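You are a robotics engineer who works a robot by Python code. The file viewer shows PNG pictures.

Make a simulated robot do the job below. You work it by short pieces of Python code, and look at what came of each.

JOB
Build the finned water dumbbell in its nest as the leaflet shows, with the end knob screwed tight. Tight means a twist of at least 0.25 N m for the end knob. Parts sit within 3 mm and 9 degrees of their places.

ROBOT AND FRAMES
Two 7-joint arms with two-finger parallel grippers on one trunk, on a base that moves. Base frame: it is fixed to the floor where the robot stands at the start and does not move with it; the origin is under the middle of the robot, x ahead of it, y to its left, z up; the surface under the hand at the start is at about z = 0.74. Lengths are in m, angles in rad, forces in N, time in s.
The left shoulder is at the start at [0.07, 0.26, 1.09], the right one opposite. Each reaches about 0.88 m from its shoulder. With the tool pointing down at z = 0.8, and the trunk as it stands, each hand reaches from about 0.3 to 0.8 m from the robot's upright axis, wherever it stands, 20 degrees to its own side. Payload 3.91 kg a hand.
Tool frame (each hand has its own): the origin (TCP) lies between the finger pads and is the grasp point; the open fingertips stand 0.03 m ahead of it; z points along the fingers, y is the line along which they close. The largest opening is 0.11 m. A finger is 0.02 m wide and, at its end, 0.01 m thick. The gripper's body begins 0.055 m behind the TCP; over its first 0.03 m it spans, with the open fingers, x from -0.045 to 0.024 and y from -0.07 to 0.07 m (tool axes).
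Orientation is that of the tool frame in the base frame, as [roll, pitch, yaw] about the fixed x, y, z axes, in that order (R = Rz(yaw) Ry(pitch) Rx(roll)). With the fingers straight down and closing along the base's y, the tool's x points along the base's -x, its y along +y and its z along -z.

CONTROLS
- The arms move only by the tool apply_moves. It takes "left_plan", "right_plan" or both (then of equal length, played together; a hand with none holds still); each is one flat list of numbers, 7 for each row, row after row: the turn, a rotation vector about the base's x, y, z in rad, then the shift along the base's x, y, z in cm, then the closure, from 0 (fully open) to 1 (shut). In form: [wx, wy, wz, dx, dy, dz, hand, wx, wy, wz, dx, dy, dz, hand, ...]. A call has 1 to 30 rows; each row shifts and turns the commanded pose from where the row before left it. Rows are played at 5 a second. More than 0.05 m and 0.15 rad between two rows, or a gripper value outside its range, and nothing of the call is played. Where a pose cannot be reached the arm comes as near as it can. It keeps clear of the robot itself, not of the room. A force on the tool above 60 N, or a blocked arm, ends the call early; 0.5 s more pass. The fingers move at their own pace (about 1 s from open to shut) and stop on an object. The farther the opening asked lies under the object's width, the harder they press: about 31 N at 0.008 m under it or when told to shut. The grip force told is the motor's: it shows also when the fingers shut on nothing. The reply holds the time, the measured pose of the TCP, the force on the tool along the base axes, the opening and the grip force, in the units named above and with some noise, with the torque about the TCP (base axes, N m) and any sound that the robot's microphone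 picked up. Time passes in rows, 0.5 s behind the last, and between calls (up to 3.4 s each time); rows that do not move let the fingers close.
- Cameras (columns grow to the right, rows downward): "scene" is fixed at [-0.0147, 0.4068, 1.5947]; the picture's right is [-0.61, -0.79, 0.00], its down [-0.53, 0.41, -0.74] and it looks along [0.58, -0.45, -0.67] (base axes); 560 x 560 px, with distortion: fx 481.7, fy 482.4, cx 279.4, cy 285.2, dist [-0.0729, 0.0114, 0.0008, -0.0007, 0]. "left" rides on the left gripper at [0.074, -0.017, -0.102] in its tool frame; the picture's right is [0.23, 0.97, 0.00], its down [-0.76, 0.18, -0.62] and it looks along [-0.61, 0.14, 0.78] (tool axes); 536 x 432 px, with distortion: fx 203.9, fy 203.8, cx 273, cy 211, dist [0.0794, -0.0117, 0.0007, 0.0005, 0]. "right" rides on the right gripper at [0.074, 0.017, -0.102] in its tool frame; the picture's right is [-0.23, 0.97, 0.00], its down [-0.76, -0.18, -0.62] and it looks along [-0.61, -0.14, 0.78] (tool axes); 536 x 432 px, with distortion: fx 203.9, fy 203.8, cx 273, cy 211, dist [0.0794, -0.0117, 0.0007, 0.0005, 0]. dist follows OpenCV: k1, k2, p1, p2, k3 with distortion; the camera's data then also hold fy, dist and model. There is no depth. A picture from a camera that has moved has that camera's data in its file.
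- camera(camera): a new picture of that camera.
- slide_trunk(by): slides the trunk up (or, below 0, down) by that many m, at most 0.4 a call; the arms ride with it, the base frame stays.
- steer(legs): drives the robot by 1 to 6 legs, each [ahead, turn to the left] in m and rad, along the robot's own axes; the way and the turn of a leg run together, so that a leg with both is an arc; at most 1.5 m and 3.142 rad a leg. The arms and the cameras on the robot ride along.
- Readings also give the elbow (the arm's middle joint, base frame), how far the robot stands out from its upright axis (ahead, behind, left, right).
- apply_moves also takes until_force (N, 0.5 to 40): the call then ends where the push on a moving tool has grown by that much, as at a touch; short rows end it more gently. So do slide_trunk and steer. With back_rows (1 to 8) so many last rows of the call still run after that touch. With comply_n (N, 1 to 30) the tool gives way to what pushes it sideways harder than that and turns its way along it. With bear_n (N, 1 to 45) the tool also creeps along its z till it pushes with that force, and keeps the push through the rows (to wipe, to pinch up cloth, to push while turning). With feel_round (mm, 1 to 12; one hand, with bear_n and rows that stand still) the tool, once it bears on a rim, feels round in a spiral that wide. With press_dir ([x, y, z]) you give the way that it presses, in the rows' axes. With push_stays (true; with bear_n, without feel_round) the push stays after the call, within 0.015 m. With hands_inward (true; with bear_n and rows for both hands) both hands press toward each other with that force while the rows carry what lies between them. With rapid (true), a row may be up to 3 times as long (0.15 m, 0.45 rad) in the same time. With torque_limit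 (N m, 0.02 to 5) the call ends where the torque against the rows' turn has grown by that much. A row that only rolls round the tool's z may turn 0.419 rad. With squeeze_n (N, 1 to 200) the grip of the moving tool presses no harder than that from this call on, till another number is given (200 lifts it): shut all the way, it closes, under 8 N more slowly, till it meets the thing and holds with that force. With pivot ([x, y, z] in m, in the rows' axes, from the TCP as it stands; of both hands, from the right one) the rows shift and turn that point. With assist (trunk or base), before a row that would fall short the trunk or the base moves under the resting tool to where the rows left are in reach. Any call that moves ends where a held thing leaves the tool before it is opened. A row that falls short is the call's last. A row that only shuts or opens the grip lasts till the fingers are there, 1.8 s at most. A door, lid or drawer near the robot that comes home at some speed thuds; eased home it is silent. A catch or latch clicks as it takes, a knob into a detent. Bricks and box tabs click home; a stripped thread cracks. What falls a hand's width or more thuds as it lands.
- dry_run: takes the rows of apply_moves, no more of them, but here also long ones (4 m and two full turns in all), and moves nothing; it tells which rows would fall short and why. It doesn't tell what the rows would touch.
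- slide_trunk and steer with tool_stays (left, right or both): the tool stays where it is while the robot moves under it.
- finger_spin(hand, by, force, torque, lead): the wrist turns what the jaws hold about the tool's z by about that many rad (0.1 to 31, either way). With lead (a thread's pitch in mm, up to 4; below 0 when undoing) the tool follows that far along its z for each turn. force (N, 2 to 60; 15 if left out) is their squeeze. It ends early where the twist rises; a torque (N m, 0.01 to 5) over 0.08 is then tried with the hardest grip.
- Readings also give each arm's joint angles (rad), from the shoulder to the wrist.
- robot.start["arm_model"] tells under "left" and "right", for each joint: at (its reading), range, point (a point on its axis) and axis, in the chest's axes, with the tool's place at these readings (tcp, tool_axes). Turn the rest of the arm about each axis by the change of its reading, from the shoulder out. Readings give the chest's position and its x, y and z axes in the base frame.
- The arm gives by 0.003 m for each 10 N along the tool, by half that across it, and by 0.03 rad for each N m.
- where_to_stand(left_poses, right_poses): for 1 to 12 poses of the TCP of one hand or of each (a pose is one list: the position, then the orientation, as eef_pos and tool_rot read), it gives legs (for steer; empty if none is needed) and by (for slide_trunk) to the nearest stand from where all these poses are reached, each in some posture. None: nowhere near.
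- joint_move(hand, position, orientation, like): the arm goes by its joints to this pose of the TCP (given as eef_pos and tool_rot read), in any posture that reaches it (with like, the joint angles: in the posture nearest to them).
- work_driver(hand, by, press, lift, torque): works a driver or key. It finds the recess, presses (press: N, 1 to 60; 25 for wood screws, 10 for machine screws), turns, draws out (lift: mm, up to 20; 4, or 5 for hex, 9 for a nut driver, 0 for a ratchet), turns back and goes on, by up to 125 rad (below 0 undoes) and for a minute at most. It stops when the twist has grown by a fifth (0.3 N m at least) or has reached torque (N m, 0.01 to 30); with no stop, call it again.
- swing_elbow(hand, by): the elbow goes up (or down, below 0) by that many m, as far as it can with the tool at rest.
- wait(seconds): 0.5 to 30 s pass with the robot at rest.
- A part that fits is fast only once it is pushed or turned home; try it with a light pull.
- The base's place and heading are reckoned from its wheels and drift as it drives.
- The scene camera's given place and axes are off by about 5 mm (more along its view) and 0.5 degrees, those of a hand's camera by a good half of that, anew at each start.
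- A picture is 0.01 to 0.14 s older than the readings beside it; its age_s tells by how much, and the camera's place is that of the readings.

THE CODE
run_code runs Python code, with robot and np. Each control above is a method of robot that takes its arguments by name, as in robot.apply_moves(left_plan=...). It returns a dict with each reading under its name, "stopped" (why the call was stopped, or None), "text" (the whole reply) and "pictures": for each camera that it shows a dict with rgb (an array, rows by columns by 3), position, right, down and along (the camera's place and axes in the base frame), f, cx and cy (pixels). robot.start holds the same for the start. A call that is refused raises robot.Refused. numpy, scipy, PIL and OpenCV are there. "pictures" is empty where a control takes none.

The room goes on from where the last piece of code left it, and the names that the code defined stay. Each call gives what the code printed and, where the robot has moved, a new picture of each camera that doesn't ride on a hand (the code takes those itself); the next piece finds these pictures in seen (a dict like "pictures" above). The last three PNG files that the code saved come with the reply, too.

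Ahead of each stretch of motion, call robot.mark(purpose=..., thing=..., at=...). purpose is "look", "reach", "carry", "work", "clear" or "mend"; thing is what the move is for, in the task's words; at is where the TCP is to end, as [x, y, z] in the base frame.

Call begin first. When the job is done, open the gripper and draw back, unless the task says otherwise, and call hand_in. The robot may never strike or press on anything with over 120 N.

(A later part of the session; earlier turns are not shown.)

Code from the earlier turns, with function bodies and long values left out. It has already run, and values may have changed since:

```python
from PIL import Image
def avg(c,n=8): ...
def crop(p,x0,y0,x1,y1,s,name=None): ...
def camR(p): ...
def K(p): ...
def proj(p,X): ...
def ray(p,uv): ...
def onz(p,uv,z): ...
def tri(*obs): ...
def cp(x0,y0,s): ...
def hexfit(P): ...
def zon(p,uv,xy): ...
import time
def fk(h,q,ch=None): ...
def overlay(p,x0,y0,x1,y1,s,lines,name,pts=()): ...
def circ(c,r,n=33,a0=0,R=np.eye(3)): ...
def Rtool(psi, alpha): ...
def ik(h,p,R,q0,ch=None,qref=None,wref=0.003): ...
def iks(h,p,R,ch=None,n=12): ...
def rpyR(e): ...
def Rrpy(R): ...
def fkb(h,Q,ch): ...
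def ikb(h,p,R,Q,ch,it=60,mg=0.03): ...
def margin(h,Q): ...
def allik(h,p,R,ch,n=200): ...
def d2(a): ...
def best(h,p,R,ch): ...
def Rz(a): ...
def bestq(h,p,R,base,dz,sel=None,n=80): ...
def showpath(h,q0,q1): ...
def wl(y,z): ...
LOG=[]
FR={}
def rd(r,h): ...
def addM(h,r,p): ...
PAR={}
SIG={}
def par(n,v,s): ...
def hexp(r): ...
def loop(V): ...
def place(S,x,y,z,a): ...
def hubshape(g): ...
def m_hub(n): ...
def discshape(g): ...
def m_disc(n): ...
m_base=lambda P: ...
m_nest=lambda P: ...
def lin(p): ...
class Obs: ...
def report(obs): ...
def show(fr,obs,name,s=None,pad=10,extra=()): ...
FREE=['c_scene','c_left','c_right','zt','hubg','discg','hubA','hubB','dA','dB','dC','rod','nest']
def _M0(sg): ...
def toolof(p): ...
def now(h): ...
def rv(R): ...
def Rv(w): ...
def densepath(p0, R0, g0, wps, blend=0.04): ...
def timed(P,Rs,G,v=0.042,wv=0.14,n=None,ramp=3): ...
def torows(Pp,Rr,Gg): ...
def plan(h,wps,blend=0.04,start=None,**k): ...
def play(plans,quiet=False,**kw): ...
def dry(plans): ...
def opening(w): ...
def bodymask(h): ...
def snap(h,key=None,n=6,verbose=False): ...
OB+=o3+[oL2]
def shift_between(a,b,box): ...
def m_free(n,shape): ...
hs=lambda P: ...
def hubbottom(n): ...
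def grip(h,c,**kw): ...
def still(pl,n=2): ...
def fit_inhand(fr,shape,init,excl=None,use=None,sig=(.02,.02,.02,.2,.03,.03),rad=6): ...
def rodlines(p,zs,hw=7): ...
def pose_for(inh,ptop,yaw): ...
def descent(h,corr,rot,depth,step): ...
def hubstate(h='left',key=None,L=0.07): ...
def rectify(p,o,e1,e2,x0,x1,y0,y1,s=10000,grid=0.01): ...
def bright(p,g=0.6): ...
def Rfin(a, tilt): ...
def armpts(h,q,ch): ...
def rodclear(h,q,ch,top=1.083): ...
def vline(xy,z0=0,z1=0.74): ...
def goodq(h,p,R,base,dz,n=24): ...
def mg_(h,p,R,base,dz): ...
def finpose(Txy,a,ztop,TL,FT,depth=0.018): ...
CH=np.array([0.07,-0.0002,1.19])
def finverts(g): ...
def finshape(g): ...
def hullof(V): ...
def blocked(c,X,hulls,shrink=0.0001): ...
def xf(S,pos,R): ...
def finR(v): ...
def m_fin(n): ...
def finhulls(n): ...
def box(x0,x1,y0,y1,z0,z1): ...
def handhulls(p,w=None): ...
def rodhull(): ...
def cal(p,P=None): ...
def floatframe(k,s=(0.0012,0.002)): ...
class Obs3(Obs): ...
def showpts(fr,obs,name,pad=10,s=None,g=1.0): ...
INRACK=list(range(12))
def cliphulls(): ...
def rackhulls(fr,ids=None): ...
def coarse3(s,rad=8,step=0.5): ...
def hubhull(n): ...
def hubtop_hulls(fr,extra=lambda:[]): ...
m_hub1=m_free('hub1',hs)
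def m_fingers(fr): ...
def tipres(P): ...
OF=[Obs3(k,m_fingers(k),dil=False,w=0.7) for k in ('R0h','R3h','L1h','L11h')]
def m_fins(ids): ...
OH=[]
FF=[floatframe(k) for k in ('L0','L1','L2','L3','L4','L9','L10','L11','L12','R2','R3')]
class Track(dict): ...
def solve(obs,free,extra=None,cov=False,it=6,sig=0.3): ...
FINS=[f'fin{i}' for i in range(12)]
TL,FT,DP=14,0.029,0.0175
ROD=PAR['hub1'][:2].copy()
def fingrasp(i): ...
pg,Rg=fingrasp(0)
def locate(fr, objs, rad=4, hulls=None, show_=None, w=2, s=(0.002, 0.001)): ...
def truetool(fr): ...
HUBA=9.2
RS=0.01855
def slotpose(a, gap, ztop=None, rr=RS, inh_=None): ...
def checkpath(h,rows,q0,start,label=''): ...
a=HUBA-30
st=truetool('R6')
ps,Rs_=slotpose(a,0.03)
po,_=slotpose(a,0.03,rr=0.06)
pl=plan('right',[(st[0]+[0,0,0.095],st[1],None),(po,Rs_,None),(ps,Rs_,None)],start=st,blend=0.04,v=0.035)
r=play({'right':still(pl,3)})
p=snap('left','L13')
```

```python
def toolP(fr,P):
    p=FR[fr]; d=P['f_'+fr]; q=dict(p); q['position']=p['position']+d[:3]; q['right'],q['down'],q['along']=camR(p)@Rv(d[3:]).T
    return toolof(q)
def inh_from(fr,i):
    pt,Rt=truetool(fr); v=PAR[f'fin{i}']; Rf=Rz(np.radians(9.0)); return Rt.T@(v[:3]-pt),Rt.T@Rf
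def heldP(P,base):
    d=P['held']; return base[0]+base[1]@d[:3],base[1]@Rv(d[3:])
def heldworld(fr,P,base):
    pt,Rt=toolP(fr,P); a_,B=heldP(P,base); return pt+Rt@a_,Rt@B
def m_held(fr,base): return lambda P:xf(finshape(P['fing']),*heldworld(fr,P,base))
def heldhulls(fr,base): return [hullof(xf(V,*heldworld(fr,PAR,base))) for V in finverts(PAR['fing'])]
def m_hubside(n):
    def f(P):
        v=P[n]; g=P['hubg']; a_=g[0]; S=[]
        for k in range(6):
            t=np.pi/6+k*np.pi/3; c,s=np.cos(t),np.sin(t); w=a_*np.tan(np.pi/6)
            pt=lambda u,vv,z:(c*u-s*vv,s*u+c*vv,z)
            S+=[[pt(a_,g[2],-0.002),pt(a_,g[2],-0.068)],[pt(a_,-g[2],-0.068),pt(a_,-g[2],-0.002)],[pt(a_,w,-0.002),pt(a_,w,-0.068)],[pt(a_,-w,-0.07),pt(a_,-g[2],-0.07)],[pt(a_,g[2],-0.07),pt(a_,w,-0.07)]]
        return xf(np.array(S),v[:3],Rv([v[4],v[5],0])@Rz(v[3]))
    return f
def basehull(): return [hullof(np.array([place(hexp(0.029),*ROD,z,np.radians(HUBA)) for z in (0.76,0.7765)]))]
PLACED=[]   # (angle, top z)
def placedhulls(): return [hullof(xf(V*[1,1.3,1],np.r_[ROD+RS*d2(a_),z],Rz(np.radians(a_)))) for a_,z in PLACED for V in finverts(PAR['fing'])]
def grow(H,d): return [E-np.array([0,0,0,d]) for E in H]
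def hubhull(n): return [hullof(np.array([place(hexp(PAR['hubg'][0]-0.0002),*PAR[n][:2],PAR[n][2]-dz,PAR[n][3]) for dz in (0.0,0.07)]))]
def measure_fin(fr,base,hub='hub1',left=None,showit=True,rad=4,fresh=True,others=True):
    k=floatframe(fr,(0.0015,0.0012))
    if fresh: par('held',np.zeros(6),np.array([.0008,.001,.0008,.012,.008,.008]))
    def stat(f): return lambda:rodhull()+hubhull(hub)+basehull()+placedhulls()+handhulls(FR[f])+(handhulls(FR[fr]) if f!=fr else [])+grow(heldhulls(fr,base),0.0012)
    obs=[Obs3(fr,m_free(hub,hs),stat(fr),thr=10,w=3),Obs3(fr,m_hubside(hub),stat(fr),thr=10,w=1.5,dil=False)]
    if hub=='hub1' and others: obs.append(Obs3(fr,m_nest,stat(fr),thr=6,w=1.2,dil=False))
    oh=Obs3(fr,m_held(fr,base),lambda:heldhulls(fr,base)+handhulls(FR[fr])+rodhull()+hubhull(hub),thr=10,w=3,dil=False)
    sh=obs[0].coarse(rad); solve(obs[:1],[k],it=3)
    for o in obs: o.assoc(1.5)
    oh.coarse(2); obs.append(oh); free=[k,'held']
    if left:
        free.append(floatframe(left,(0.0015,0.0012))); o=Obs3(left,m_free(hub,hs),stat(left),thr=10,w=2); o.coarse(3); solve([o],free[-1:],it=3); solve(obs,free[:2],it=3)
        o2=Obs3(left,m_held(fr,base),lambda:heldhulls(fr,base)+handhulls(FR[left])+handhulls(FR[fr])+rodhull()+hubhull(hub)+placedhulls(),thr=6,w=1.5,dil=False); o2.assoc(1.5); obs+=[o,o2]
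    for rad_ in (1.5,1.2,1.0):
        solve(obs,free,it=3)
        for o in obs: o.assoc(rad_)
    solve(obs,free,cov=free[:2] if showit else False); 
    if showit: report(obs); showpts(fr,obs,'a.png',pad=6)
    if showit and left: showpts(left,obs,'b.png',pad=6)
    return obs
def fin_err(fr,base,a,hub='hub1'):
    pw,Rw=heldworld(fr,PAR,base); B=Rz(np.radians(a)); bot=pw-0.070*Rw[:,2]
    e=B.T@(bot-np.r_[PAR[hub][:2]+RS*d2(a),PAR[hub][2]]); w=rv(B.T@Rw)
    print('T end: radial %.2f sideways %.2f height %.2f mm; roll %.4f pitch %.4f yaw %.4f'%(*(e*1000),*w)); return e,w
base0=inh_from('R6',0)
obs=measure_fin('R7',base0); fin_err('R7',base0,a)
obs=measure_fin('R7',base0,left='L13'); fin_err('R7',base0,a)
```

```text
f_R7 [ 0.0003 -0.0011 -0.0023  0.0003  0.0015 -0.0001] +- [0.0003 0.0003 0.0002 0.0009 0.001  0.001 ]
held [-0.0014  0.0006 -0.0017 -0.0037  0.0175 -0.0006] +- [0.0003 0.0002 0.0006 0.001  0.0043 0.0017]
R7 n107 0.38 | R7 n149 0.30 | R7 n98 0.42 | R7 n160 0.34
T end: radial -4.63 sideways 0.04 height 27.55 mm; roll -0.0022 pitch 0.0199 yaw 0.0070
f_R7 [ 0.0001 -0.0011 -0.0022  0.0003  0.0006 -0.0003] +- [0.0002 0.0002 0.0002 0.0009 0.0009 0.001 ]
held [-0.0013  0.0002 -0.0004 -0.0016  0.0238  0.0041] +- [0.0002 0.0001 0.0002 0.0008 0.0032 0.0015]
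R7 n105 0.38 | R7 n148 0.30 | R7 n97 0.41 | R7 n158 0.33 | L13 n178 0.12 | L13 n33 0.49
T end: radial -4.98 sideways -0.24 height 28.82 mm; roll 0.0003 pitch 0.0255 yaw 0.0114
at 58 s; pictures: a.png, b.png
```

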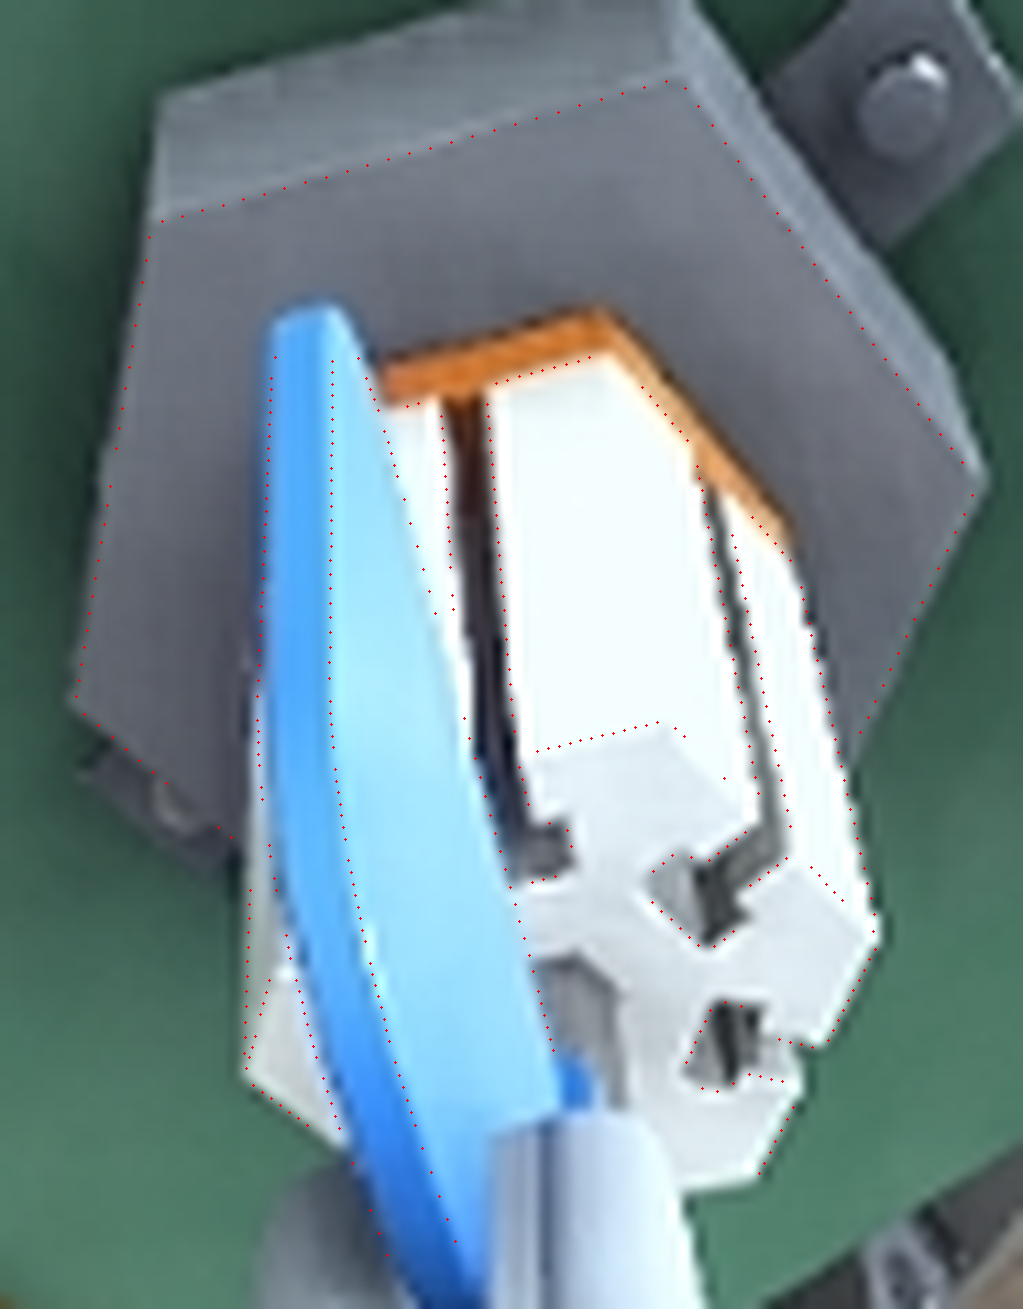

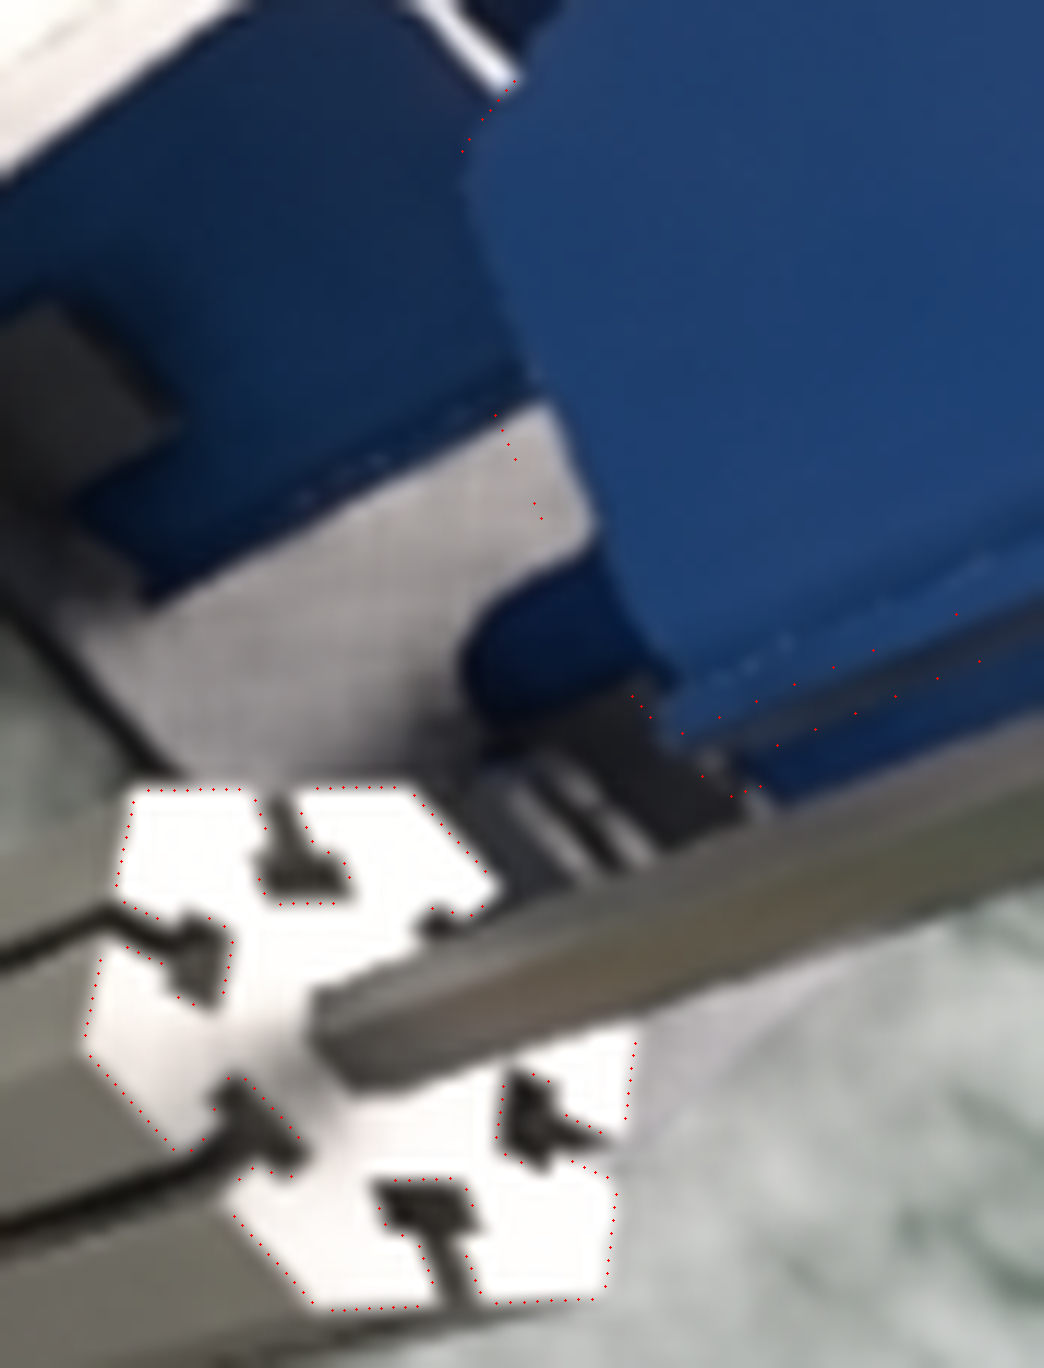

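```python
def finverts(g):
    td,tw,H,b,L,Rc,c,cx,te,tc=g
    t=np.linspace(0,np.pi/2,7)
    ol=np.vstack([[td,-c],[cx,0],np.c_[L-Rc+Rc*np.sin(t),-Rc+Rc*np.cos(t)],np.c_[L-Rc+Rc*np.cos(t),-H+Rc-Rc*np.sin(t)],[cx,-H],[td,-H+c]])
    B=np.array([np.c_[ol[:,0],s*b*np.ones(len(ol)),ol[:,1]] for s in (1,-1)])
    ot=np.array([[-te,0],[te,0],[tw,-tc],[tw,-H+tc],[te,-H],[-te,-H],[-tw,-H+tc],[-tw,-tc]])
    T=np.array([np.c_[s*td*np.ones(8),ot] for s in (1,-1)])
    return B,T
def finshape_c(g,c):
    # with the cross edges where the view grazes the rounded corners; c = camera in the fin frame
    S=finshape(g); td,tw,H,b,L,Rc=g[:6]; ex=[]
    for cz,sg in ((-H+Rc,-1),(-Rc,1)):
        o=np.array([L-Rc,cz]); d=np.array([c[0],c[2]])-o; D=np.linalg.norm(d); a0=np.arctan2(d[1],d[0]); da=np.arccos(min(1,Rc/D)); an=a0+sg*da
        an=(an+np.pi)%(2*np.pi)-np.pi; an=np.clip(an,-np.pi/2,0) if sg<0 else np.clip(an,0,np.pi/2)
        q=o+Rc*np.array([np.cos(an),np.sin(an)]); ex.append([[q[0],b,q[1]],[q[0],-b,q[1]]])
    return np.concatenate([S,np.array(ex)])
def m_held(fr,base,view=None):
    c0=cal(FR[view or fr])['position']
    def f(P):
        pw,Rw=heldworld(fr,P,base); return xf(finshape_c(P['fing'],Rw.T@(c0-pw)),pw,Rw)
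    return f
PAR['held'][:]=0; fin_err('R7',base0,a)
def visl(fr,model,hulls,col=(255,0,0)):
    S=model(PAR); t=np.linspace(0,1,25); out=[]; c=cal(FR[fr])['position']
    for A,B in S:
        X=A+(B-A)*t[:,None]; v=~blocked(c,X,hulls)
        out+=[(X[i:i+2],col) for i in range(24) if v[i] and v[i+1]]
    return out
overlay(cal(FR['R7']),240,88,300,198,13,visl('R7',m_held('R7',base0),heldhulls('R7',base0)),'a.png')
overlay(cal(bright(FR['L13'])),470,90,536,170,16,visl('L13',m_held('R7',base0,'L13'),heldhulls('R7',base0)),'b.png')
overlay(cal(bright(FR['R6'])),240,88,300,198,13,visl('R6',m_held('R6',base0),heldhulls('R6',base0)),'c.png')
```

```text
T end: radial -2.05 sideways -0.31 height 29.24 mm; roll 0.0020 pitch 0.0016 yaw 0.0073
at 58 s; pictures: a.png, b.png, c.png
```

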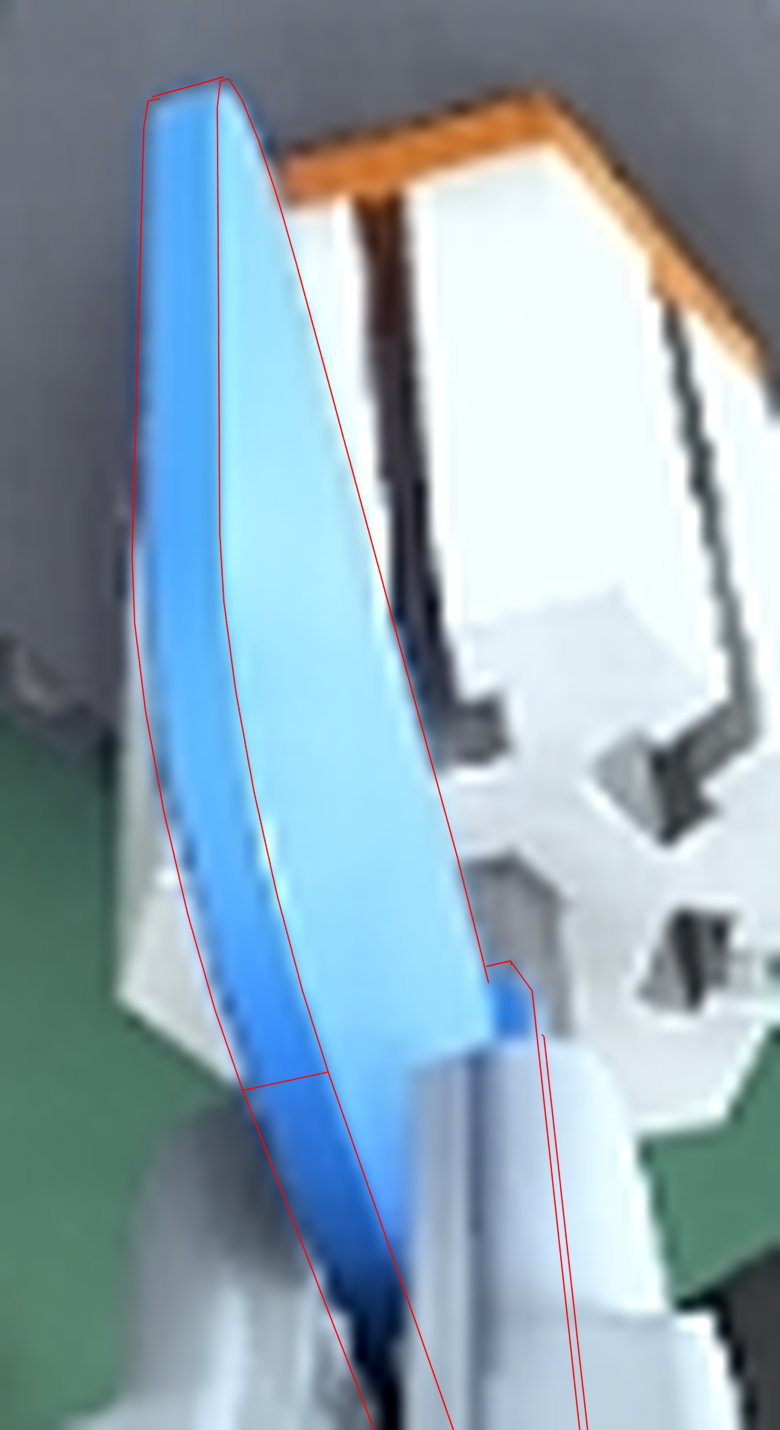

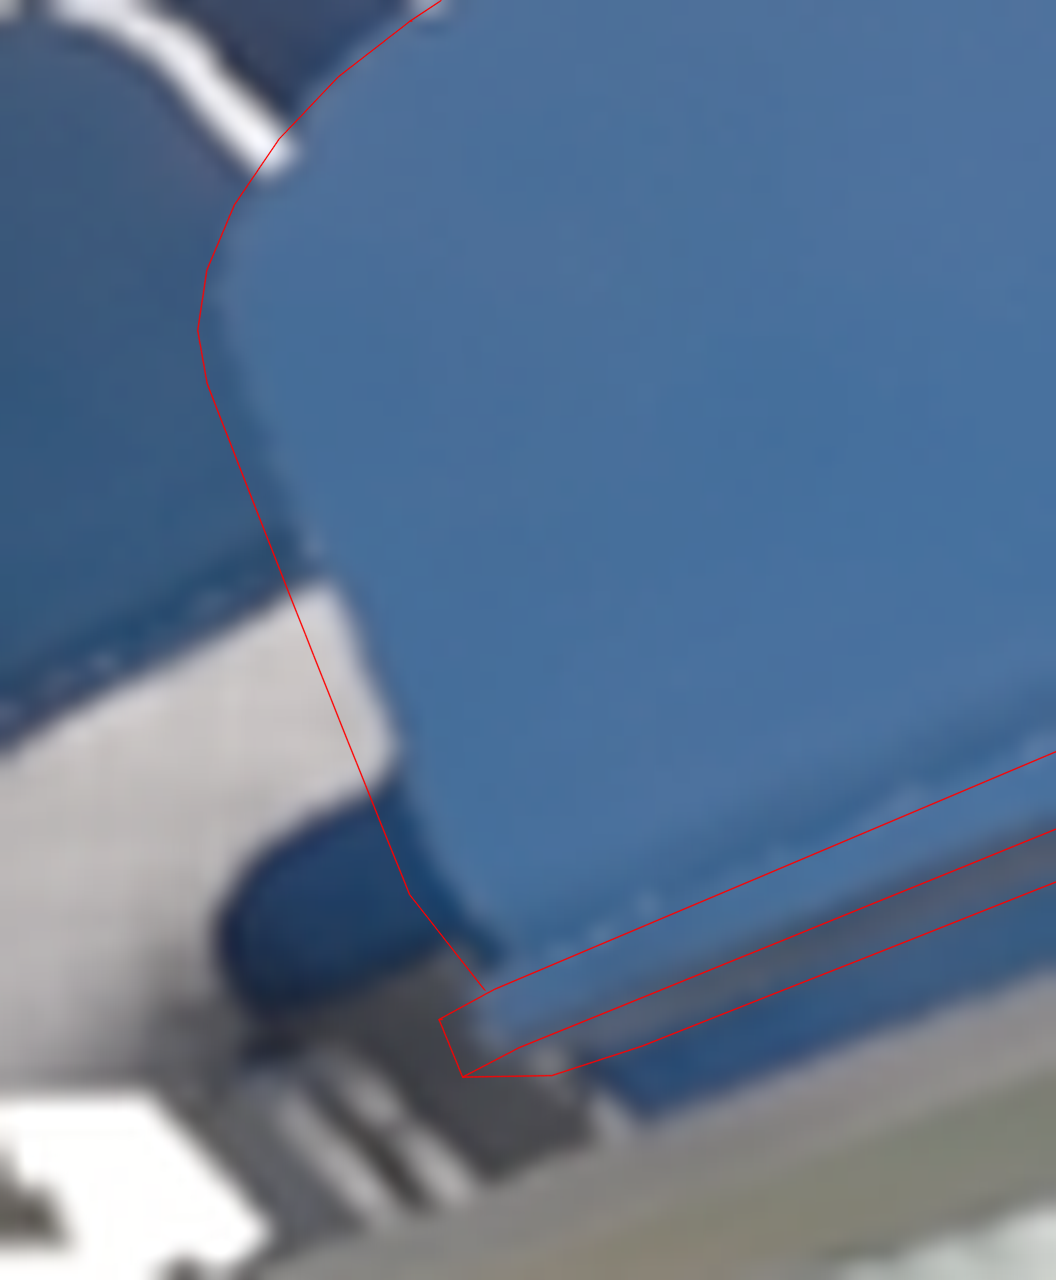

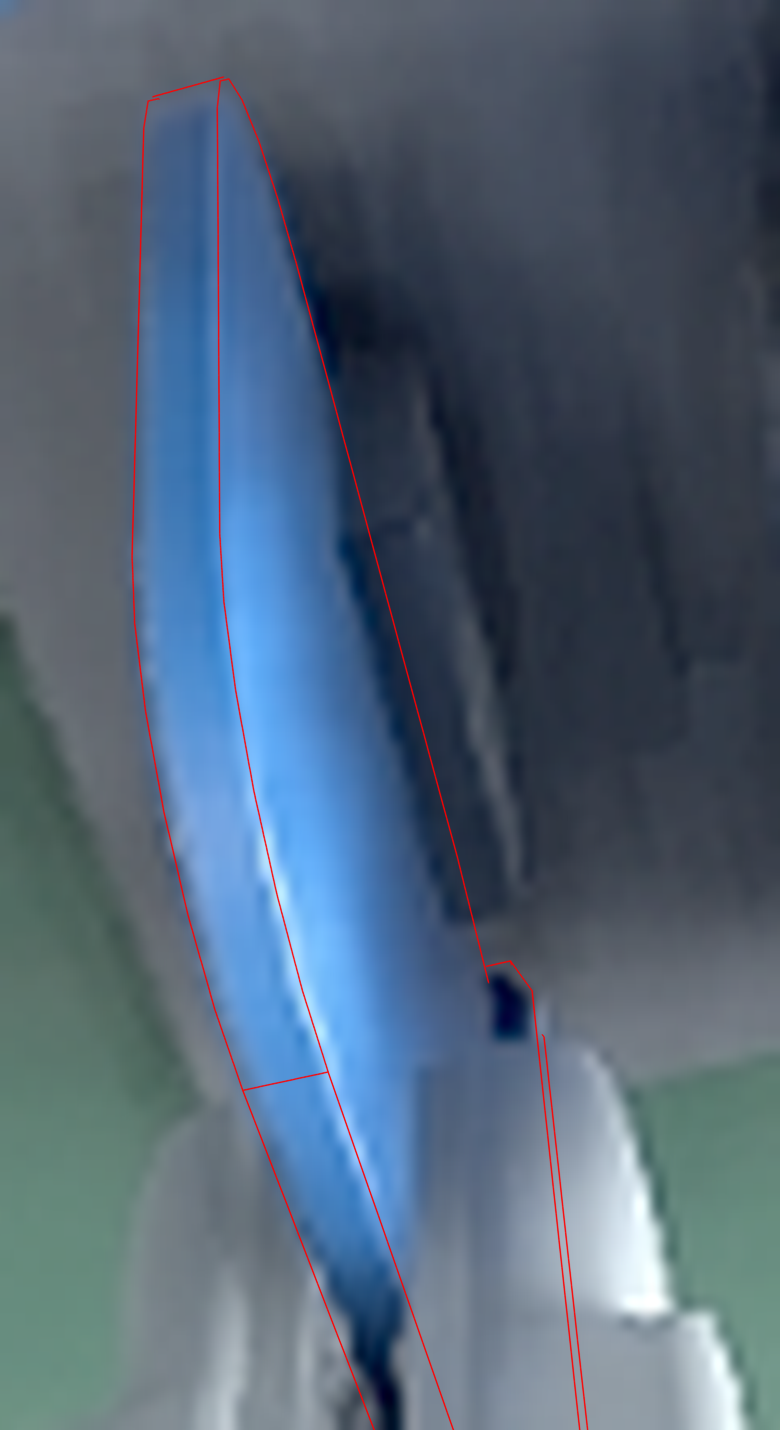

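```python
def m_fin_v(n,fr):
    c0=cal(FR[fr])['position']
    return lambda P:xf(finshape_c(P['fing'],finR(P[n]).T@(c0-P[n][:3])),P[n][:3],finR(P[n]))
PAR['fing'][2]=0.068
OR=[]
for k,ids,rk in (('R1',range(12),None),('R2',range(6),None),('R3',range(10),None),('L10',range(5),None),('L9',range(6),None),('R4',[0,1,2,3,4,6,7,8],None),('R5',[0,1,2,3,4,6,7,8],None),('R6',[1,2,3,4,6,7,8],None),('L13',[6],range(1,12))):
    for i in ids:
        o=Obs3(k,m_fin_v(f'fin{i}',k),rackhulls(k,list(rk or range(12))) if k!='L13' else (lambda:rackhulls('L13',list(range(1,12)))()+grow(heldhulls('R7',base0),0.002)),dil=False,w=1 if k[0]=='R' else 0.8,thr=8); o.assoc(1.5); OR.append(o)
par('held',np.zeros(6),np.array([.0008,.001,.0008,.012,.004,.008]))
def stat(f): return lambda:rodhull()+hubhull('hub1')+basehull()+handhulls(FR[f])+grow(heldhulls('R7',base0),0.0012)
O7=[Obs3('R7',m_hub1,stat('R7'),thr=10,w=2),Obs3('R7',m_hubside('hub1'),stat('R7'),thr=10,dil=False),Obs3('R7',m_nest,stat('R7'),dil=False),Obs3('R7',m_disc('dB'),stat('R7')),
    Obs3('L13',m_hub1,stat('L13'),thr=10,w=2),Obs3('L13',m_hubside('hub1'),stat('L13'),dil=False),Obs3('L13',m_nest,stat('L13'),dil=False),Obs3('L13',m_disc('dA'),stat('L13')),
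    Obs3('R7',m_held('R7',base0),lambda:heldhulls('R7',base0)+handhulls(FR['R7']),dil=False,w=2,mg=0.7),
    Obs3('L13',m_held('R7',base0,'L13'),lambda:heldhulls('R7',base0)+rodhull(),dil=False,w=2,thr=4)]
for o in O7[:-1]: o.assoc(1.5)
print(O7[-1].coarse(3))
for k in ('R4','R5','R6','R7','L13'):
    SIG['f_'+k]=np.array([.0012]*3+[.002]*3)
    if 'f_'+k not in FF: FF.append('f_'+k)
def tie(P):
    z=np.array([P[f'fin{i}'][2] for i in range(12)]); return np.r_[(z-z.mean())/0.0001,[P[f'fin{i}'][5]/0.001 for i in range(12)],(P['hub1'][2]-P['rod'][3]-0.07)/0.0003]
ALL=OB+OF+OR+OH+O7
FALL=FREE+['hub1','fingr','fing','held']+FF+FINS
t0=time.time()
for rad in (1.5,1.2):
    solve(ALL,FALL,it=3,extra=tie)
    for o in OR+O7: o.assoc(rad)
solve(ALL,FALL,cov=['c_left','c_right','hub1','fing','held','fin0','fin1','hubg','f_R3','f_R4','f_R5','f_R6','f_R7','f_L13'],extra=tie,it=4); report(O7); print(time.time()-t0)
HF=PAR['fing'][2]
def fin_err(fr,base,a,hub='hub1'):
    pw,Rw=heldworld(fr,PAR,base); B=Rz(np.radians(a)); bot=pw-PAR['fing'][2]*Rw[:,2]
    e=B.T@(bot-np.r_[PAR[hub][:2]+RS*d2(a),PAR[hub][2]]); w=rv(B.T@Rw)
    print('T end: radial %.2f sideways %.2f height %.2f mm; roll %.4f pitch %.4f yaw %.4f'%(*(e*1000),*w)); return e,w
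fin_err('R7',base0,a)
overlay(cal(FR['R7']),240,88,300,198,10,visl('R7',m_held('R7',base0),heldhulls('R7',base0)),'a.png')
overlay(cal(bright(FR['L13'])),470,90,536,170,13,visl('L13',m_held('R7',base0,'L13'),heldhulls('R7',base0)),'b.png')
```

```text
[-0.5 -0.5]
c_left [ 0.0005  0.0034  0.0026 -0.0032  0.0015  0.0023] +- [0.0002 0.0004 0.0005 0.001  0.0009 0.001 ]
c_right [ 0.0022 -0.0031  0.0035 -0.0067 -0.0054 -0.0005] +- [0.0002 0.0003 0.0005 0.001  0.0011 0.001 ]
hub1 [ 0.5425 -0.2506  0.847   0.1649 -0.0011 -0.0013] +- [0.0004 0.0004 0.0005 0.0018 0.0015 0.0015]
fing [0.0023 0.0051 0.0691 0.0018 0.071  0.0161 0.002  0.0119 0.0034 0.0028] +- [0.     0.     0.0002 0.     0.0001 0.0001 0.0001 0.0004 0.     0.0002]
held [ 0.0003  0.      0.0002 -0.0033  0.0018 -0.0026] +- [0.0003 0.0001 0.0005 0.0014 0.0022 0.002 ]
fin0 [ 0.5053 -0.449   0.8128  0.1573  0.001  -0.0001] +- [0.0004 0.0004 0.0005 0.0019 0.0017 0.0009]
fin1 [ 0.5109 -0.4849  0.8127  0.1575  0.0011  0.0001] +- [0.0005 0.0005 0.0005 0.0016 0.0016 0.0009]
hubg [0.029  0.0063 0.0025 0.0056 0.0156 0.0215 0.0697] +- [0.0001 0.0001 0.0001 0.0001 0.0001 0.0001 0.0012]
f_R3 [-0.     -0.0004 -0.0002  0.0002 -0.0004 -0.0003] +- [0.0005 0.0005 0.0004 0.001  0.0012 0.0008]
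f_R4 [ 0.0007 -0.0005 -0.0006  0.0005  0.0014  0.0004] +- [0.0005 0.0004 0.0004 0.001  0.0011 0.0009]
f_R5 [ 0.0003  0.0004 -0.0002  0.     -0.0005 -0.001 ] +- [0.0004 0.0004 0.0004 0.0009 0.001  0.0009]
f_R6 [ 0.0009 -0.0003 -0.0014  0.0002 -0.0001  0.0018] +- [0.0005 0.0004 0.0004 0.0009 0.001  0.0009]
f_R7 [ 0.0004 -0.0008 -0.0013 -0.0001  0.0011  0.0005] +- [0.0005 0.0005 0.0005 0.0012 0.0013 0.0013]
f_L13 [-0.0001  0.0002  0.0003 -0.0002 -0.0007  0.0007] +- [0.0005 0.0005 0.0005 0.0013 0.0012 0.001 ]
R7 n109 0.38 | R7 n150 0.28 | R7 n100 0.36 | R7 n73 0.25 | L13 n178 0.12 | L13 n184 0.29 | L13 n114 0.26 | L13 n115 0.16 | R7 n176 0.34 | L13 n96 0.26
72.9722752571106
T end: radial -1.35 sideways -0.44 height 30.70 mm; roll -0.0019 pitch 0.0037 yaw 0.0056
at 58 s; pictures: a.png, b.png
```

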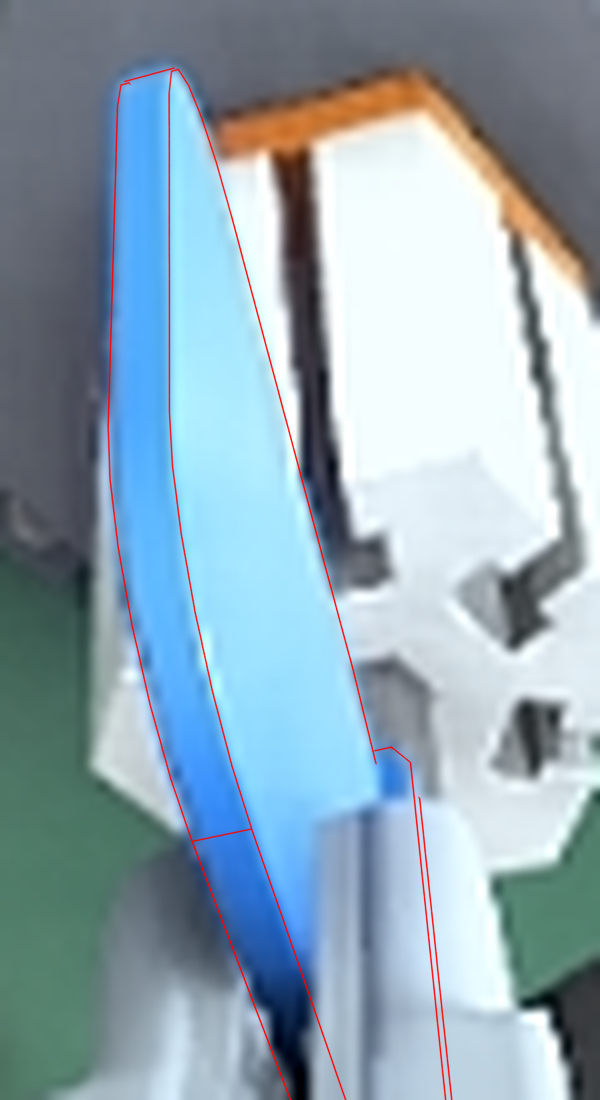

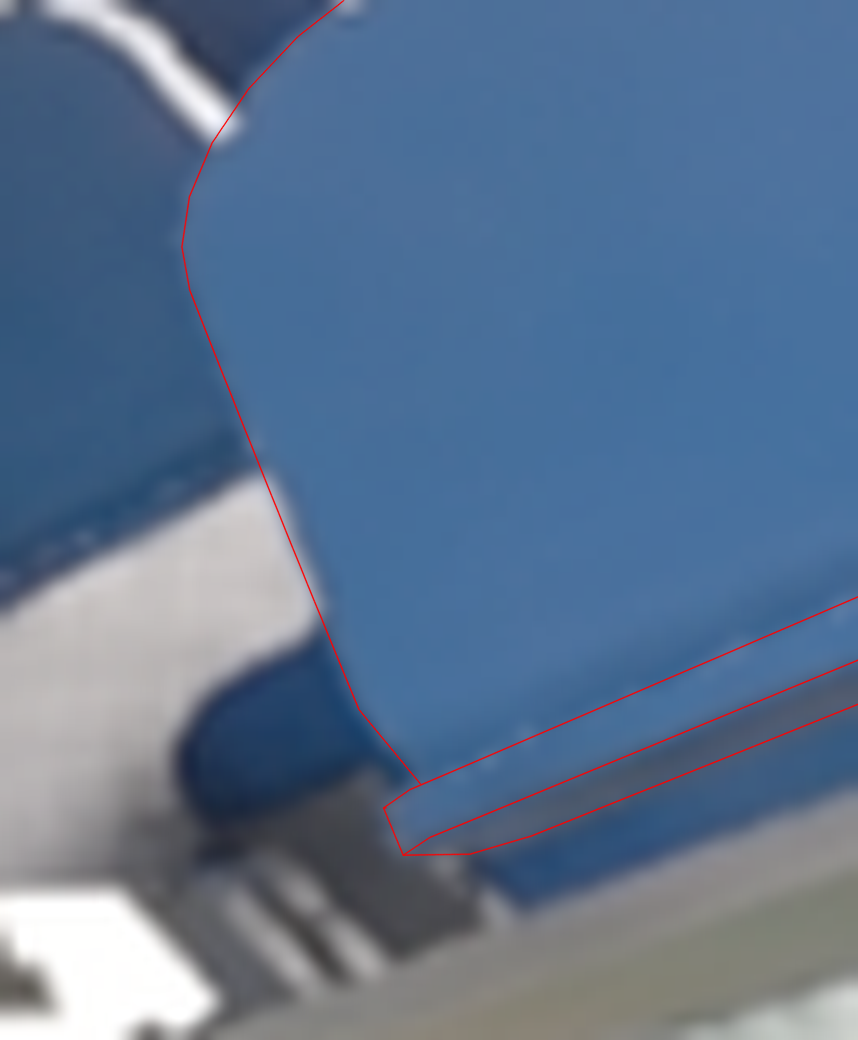

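```python
ROD=PAR['hub1'][:2].copy(); HUBA=9.4; a=HUBA-30
def fin_target(fr,base,a,gap,hub='hub1',dr=0.0,dt=0.0):
    inh_=heldP(PAR,base); T=np.r_[PAR[hub][:2]+(RS+dr)*d2(a)+dt*d2(a+90),PAR[hub][2]+gap+PAR['fing'][2]]
    return pose_for(inh_,T,a)
ps,Rs_=fin_target('R7',base0,a,0.004)
pl=plan('right',[(ps,Rs_,None)],start=truetool('R7'),v=0.01)
r=play({'right':still(pl,3)})
snap('right','R8'); snap('left','L14')
def measure_fin(fr,base,hub='hub1',left=None,showit=True,rad=3,fresh=False,nest=True):
    k=floatframe(fr,(0.0015,0.0012))
    if fresh: par('held',np.zeros(6),np.array([.0005,.001,.0005,.012,.003,.008]))
    def stat(f): return lambda:rodhull()+hubhull(hub)+basehull()+placedhulls()+handhulls(FR[f])+(handhulls(FR[fr]) if f!=fr else [])+grow(heldhulls(fr,base),0.0012)
    obs=[Obs3(fr,m_free(hub,hs),stat(fr),thr=10,w=3),Obs3(fr,m_hubside(hub),stat(fr),thr=10,w=1.5,dil=False)]
    if hub=='hub1' and nest: obs.append(Obs3(fr,m_nest,stat(fr),thr=6,w=1.2,dil=False))
    both=Obs3(fr,lambda P:np.concatenate([o.model(P) for o in obs[:2]]),stat(fr),thr=10,dil=False,w=3); both.coarse(rad); solve([both],[k],it=3)
    for o in obs: o.assoc(1.5)
    oh=Obs3(fr,m_held(fr,base),lambda:heldhulls(fr,base)+handhulls(FR[fr])+rodhull()+hubhull(hub),thr=10,w=2,dil=False,mg=0.7)
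    oh.assoc(1.5); obs=obs+[oh]; free=[k,'held']
    if left:
        free.append(floatframe(left,(0.0015,0.0012))); o=Obs3(left,m_free(hub,hs),stat(left),thr=10,w=2); o.coarse(3); solve([o],free[-1:],it=3); solve(obs,free[:2],it=3)
        o2=Obs3(left,m_held(fr,base,left),lambda:heldhulls(fr,base)+handhulls(FR[left])+handhulls(FR[fr])+rodhull()+hubhull(hub)+placedhulls(),thr=5,w=1.5,dil=False); o2.assoc(1.5); obs+=[o,o2]
    for rad_ in (1.5,1.2,1.0):
        solve(obs,free,it=3)
        for o in obs: o.assoc(rad_)
    solve(obs,free,cov=free[:2] if showit else False)
    if showit: report(obs)
    return obs
def zoomfin(fr,base,a,name,hub='hub1',view=None,half=22,s=16,g=1.0):
    view=view or fr; p=cal(bright(FR[view],g)); u=proj(p,np.r_[PAR[hub][:2]+RS*d2(a),PAR[hub][2]])[0].round().astype(int)
    H=heldhulls(fr,base)+hubhull(hub)+rodhull()+handhulls(FR[fr])
    L=visl(view,m_held(fr,base,view),H)+visl(view,m_free(hub,hs),H,(0,200,0))
    box_=(u[0]-half,u[1]-half,u[0]+half,u[1]+half); overlay(p,*box_,s,L,name)
    im=np.hstack([np.array(crop(p,*box_,s)),np.array(Image.open(name))]); Image.fromarray(im).save(name)
obs=measure_fin('R8',base0); fin_err('R8',base0,a)
obs=measure_fin('R8',base0,left='L14'); e,w=fin_err('R8',base0,a)
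zoomfin('R8',base0,a,'a.png'); zoomfin('R8',base0,a,'b.png',view='L14',g=0.7)
```

```text
right: pos [ 0.5945 -0.2694  0.9323] rot [-3.14   0.246 -0.357] F [-0.8, -0.4, 0.8] T [0.0, 0.01, -0.02] w 0.0028 g 30.7 q [1.848, 0.546, -2.079, 1.59, -1.255, 0.471, -0.206]
["right joints allow a turn about the tool's z of: [3.142, -2.967]"]
f_R8 [-0.0011 -0.0001 -0.0006  0.0014  0.0002 -0.0009] +- [0.0003 0.0002 0.0002 0.0009 0.001  0.001 ]
held [-0.0002  0.0001 -0.0008 -0.0034 -0.0006 -0.0031] +- [0.0003 0.0002 0.0005 0.0011 0.0031 0.0019]
R8 n77 0.43 | R8 n140 0.27 | R8 n96 0.32 | R8 n177 0.30
T end: radial -0.22 sideways -0.08 height 1.66 mm; roll -0.0008 pitch -0.0011 yaw 0.0012
f_R8 [-0.0005 -0.0003 -0.0002  0.002   0.001  -0.0009] +- [0.0002 0.0002 0.0002 0.0009 0.0009 0.001 ]
held [ 0.0005 -0.0001  0.0004 -0.0021  0.0002 -0.0032] +- [0.0002 0.0001 0.0002 0.0011 0.0023 0.0016]
R8 n76 0.40 | R8 n143 0.30 | R8 n94 0.37 | R8 n175 0.29 | L14 n157 0.15 | L14 n137 0.24
T end: radial 0.82 sideways -0.19 height 3.36 mm; roll 0.0007 pitch 0.0007 yaw 0.0012
at 59 s; pictures: scene, a.png, b.png
```

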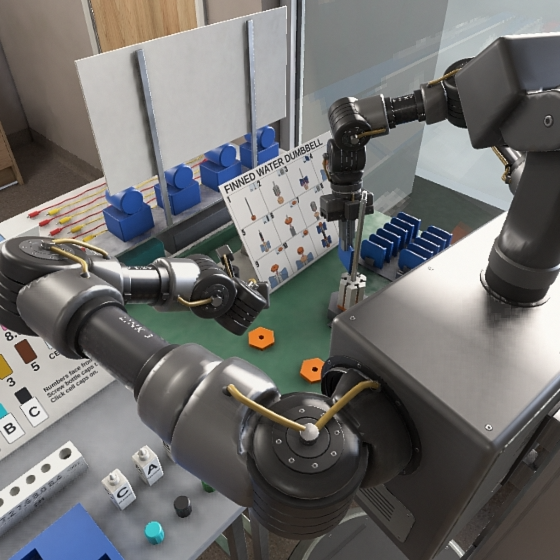

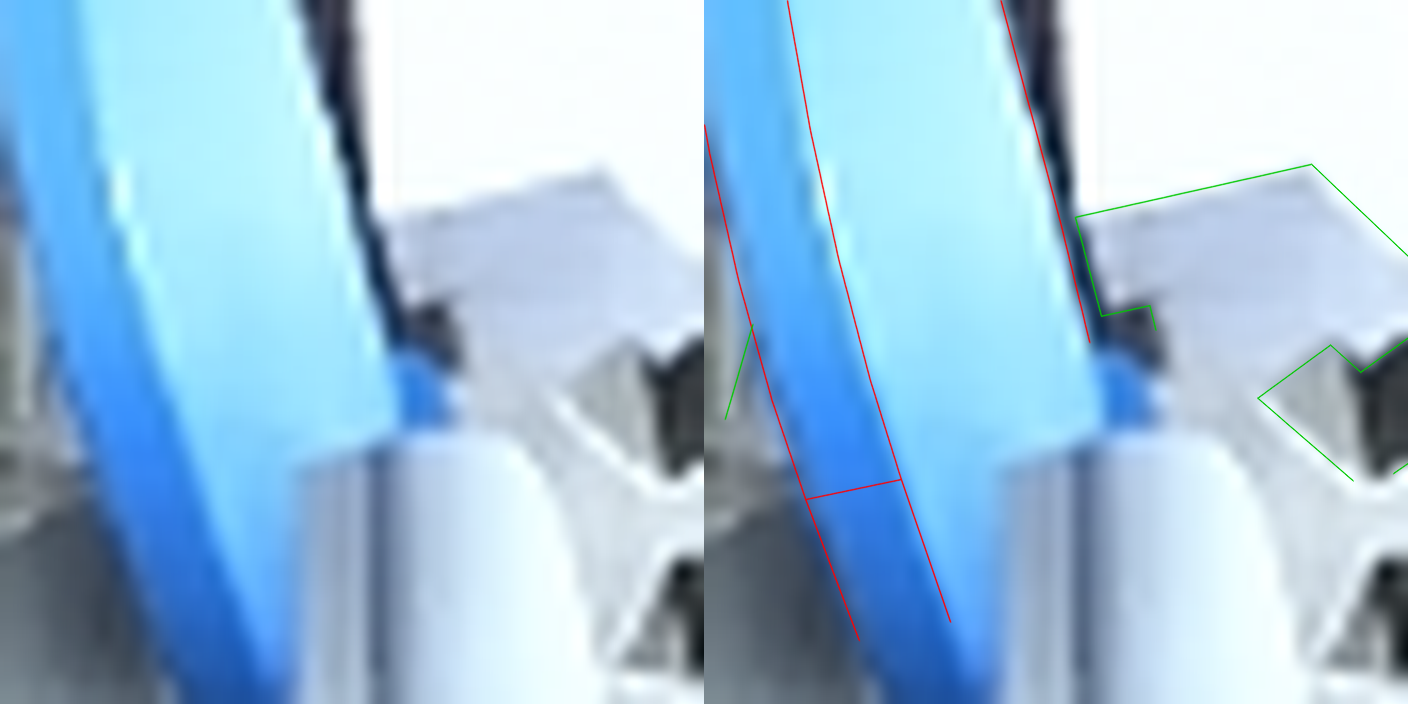

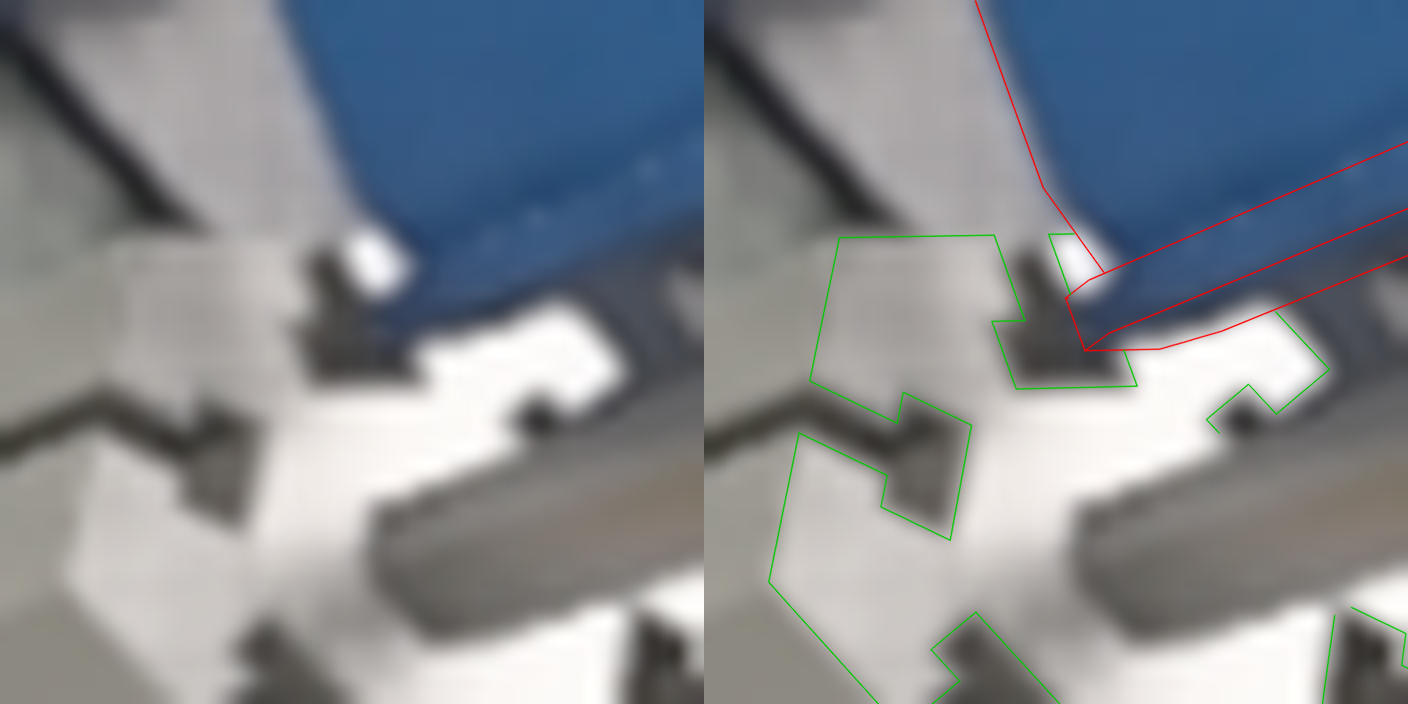

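```python
def radial(a,dr,dt): return np.r_[dr*d2(a)+dt*d2(a+90),0]
pl=descent('right',radial(a,-0.0007,0.0002),[0,0,0],0.0135,0.0015)
r=play({'right':still(pl,2)},until_force=2.5)
snap('right','R9'); snap('left','L15')
obs=measure_fin('R9',base0,left='L15'); e,w=fin_err('R9',base0,a)
zoomfin('R9',base0,a,'a.png'); zoomfin('R9',base0,a,'b.png',view='L15',g=0.7)
```

```text
right: pos [ 0.5936 -0.2702  0.9176] rot [-3.14   0.246 -0.357] F [-1.3, 0.0, 0.3] T [-0.02, -0.02, 0.04] w 0.0028 g 30.5 q [1.822, 0.545, -2.08, 1.585, -1.239, 0.45, -0.204]
["right joints allow a turn about the tool's z of: [3.142, -2.967]"]
f_R9 [ 0.0008 -0.0022 -0.0007  0.0022 -0.0008 -0.0019] +- [0.0002 0.0002 0.0002 0.0008 0.0009 0.001 ]
held [ 0.0002 -0.      0.0001 -0.0035 -0.0012 -0.0029] +- [0.0002 0.0001 0.0002 0.001  0.0023 0.0018]
R9 n77 0.36 | R9 n141 0.28 | R9 n95 0.45 | R9 n172 0.31 | L15 n147 0.19 | L15 n134 0.23
T end: radial 0.04 sideways 0.30 height -10.09 mm; roll 0.0003 pitch 0.0015 yaw 0.0021
at 62 s; pictures: scene, a.png, b.png
```

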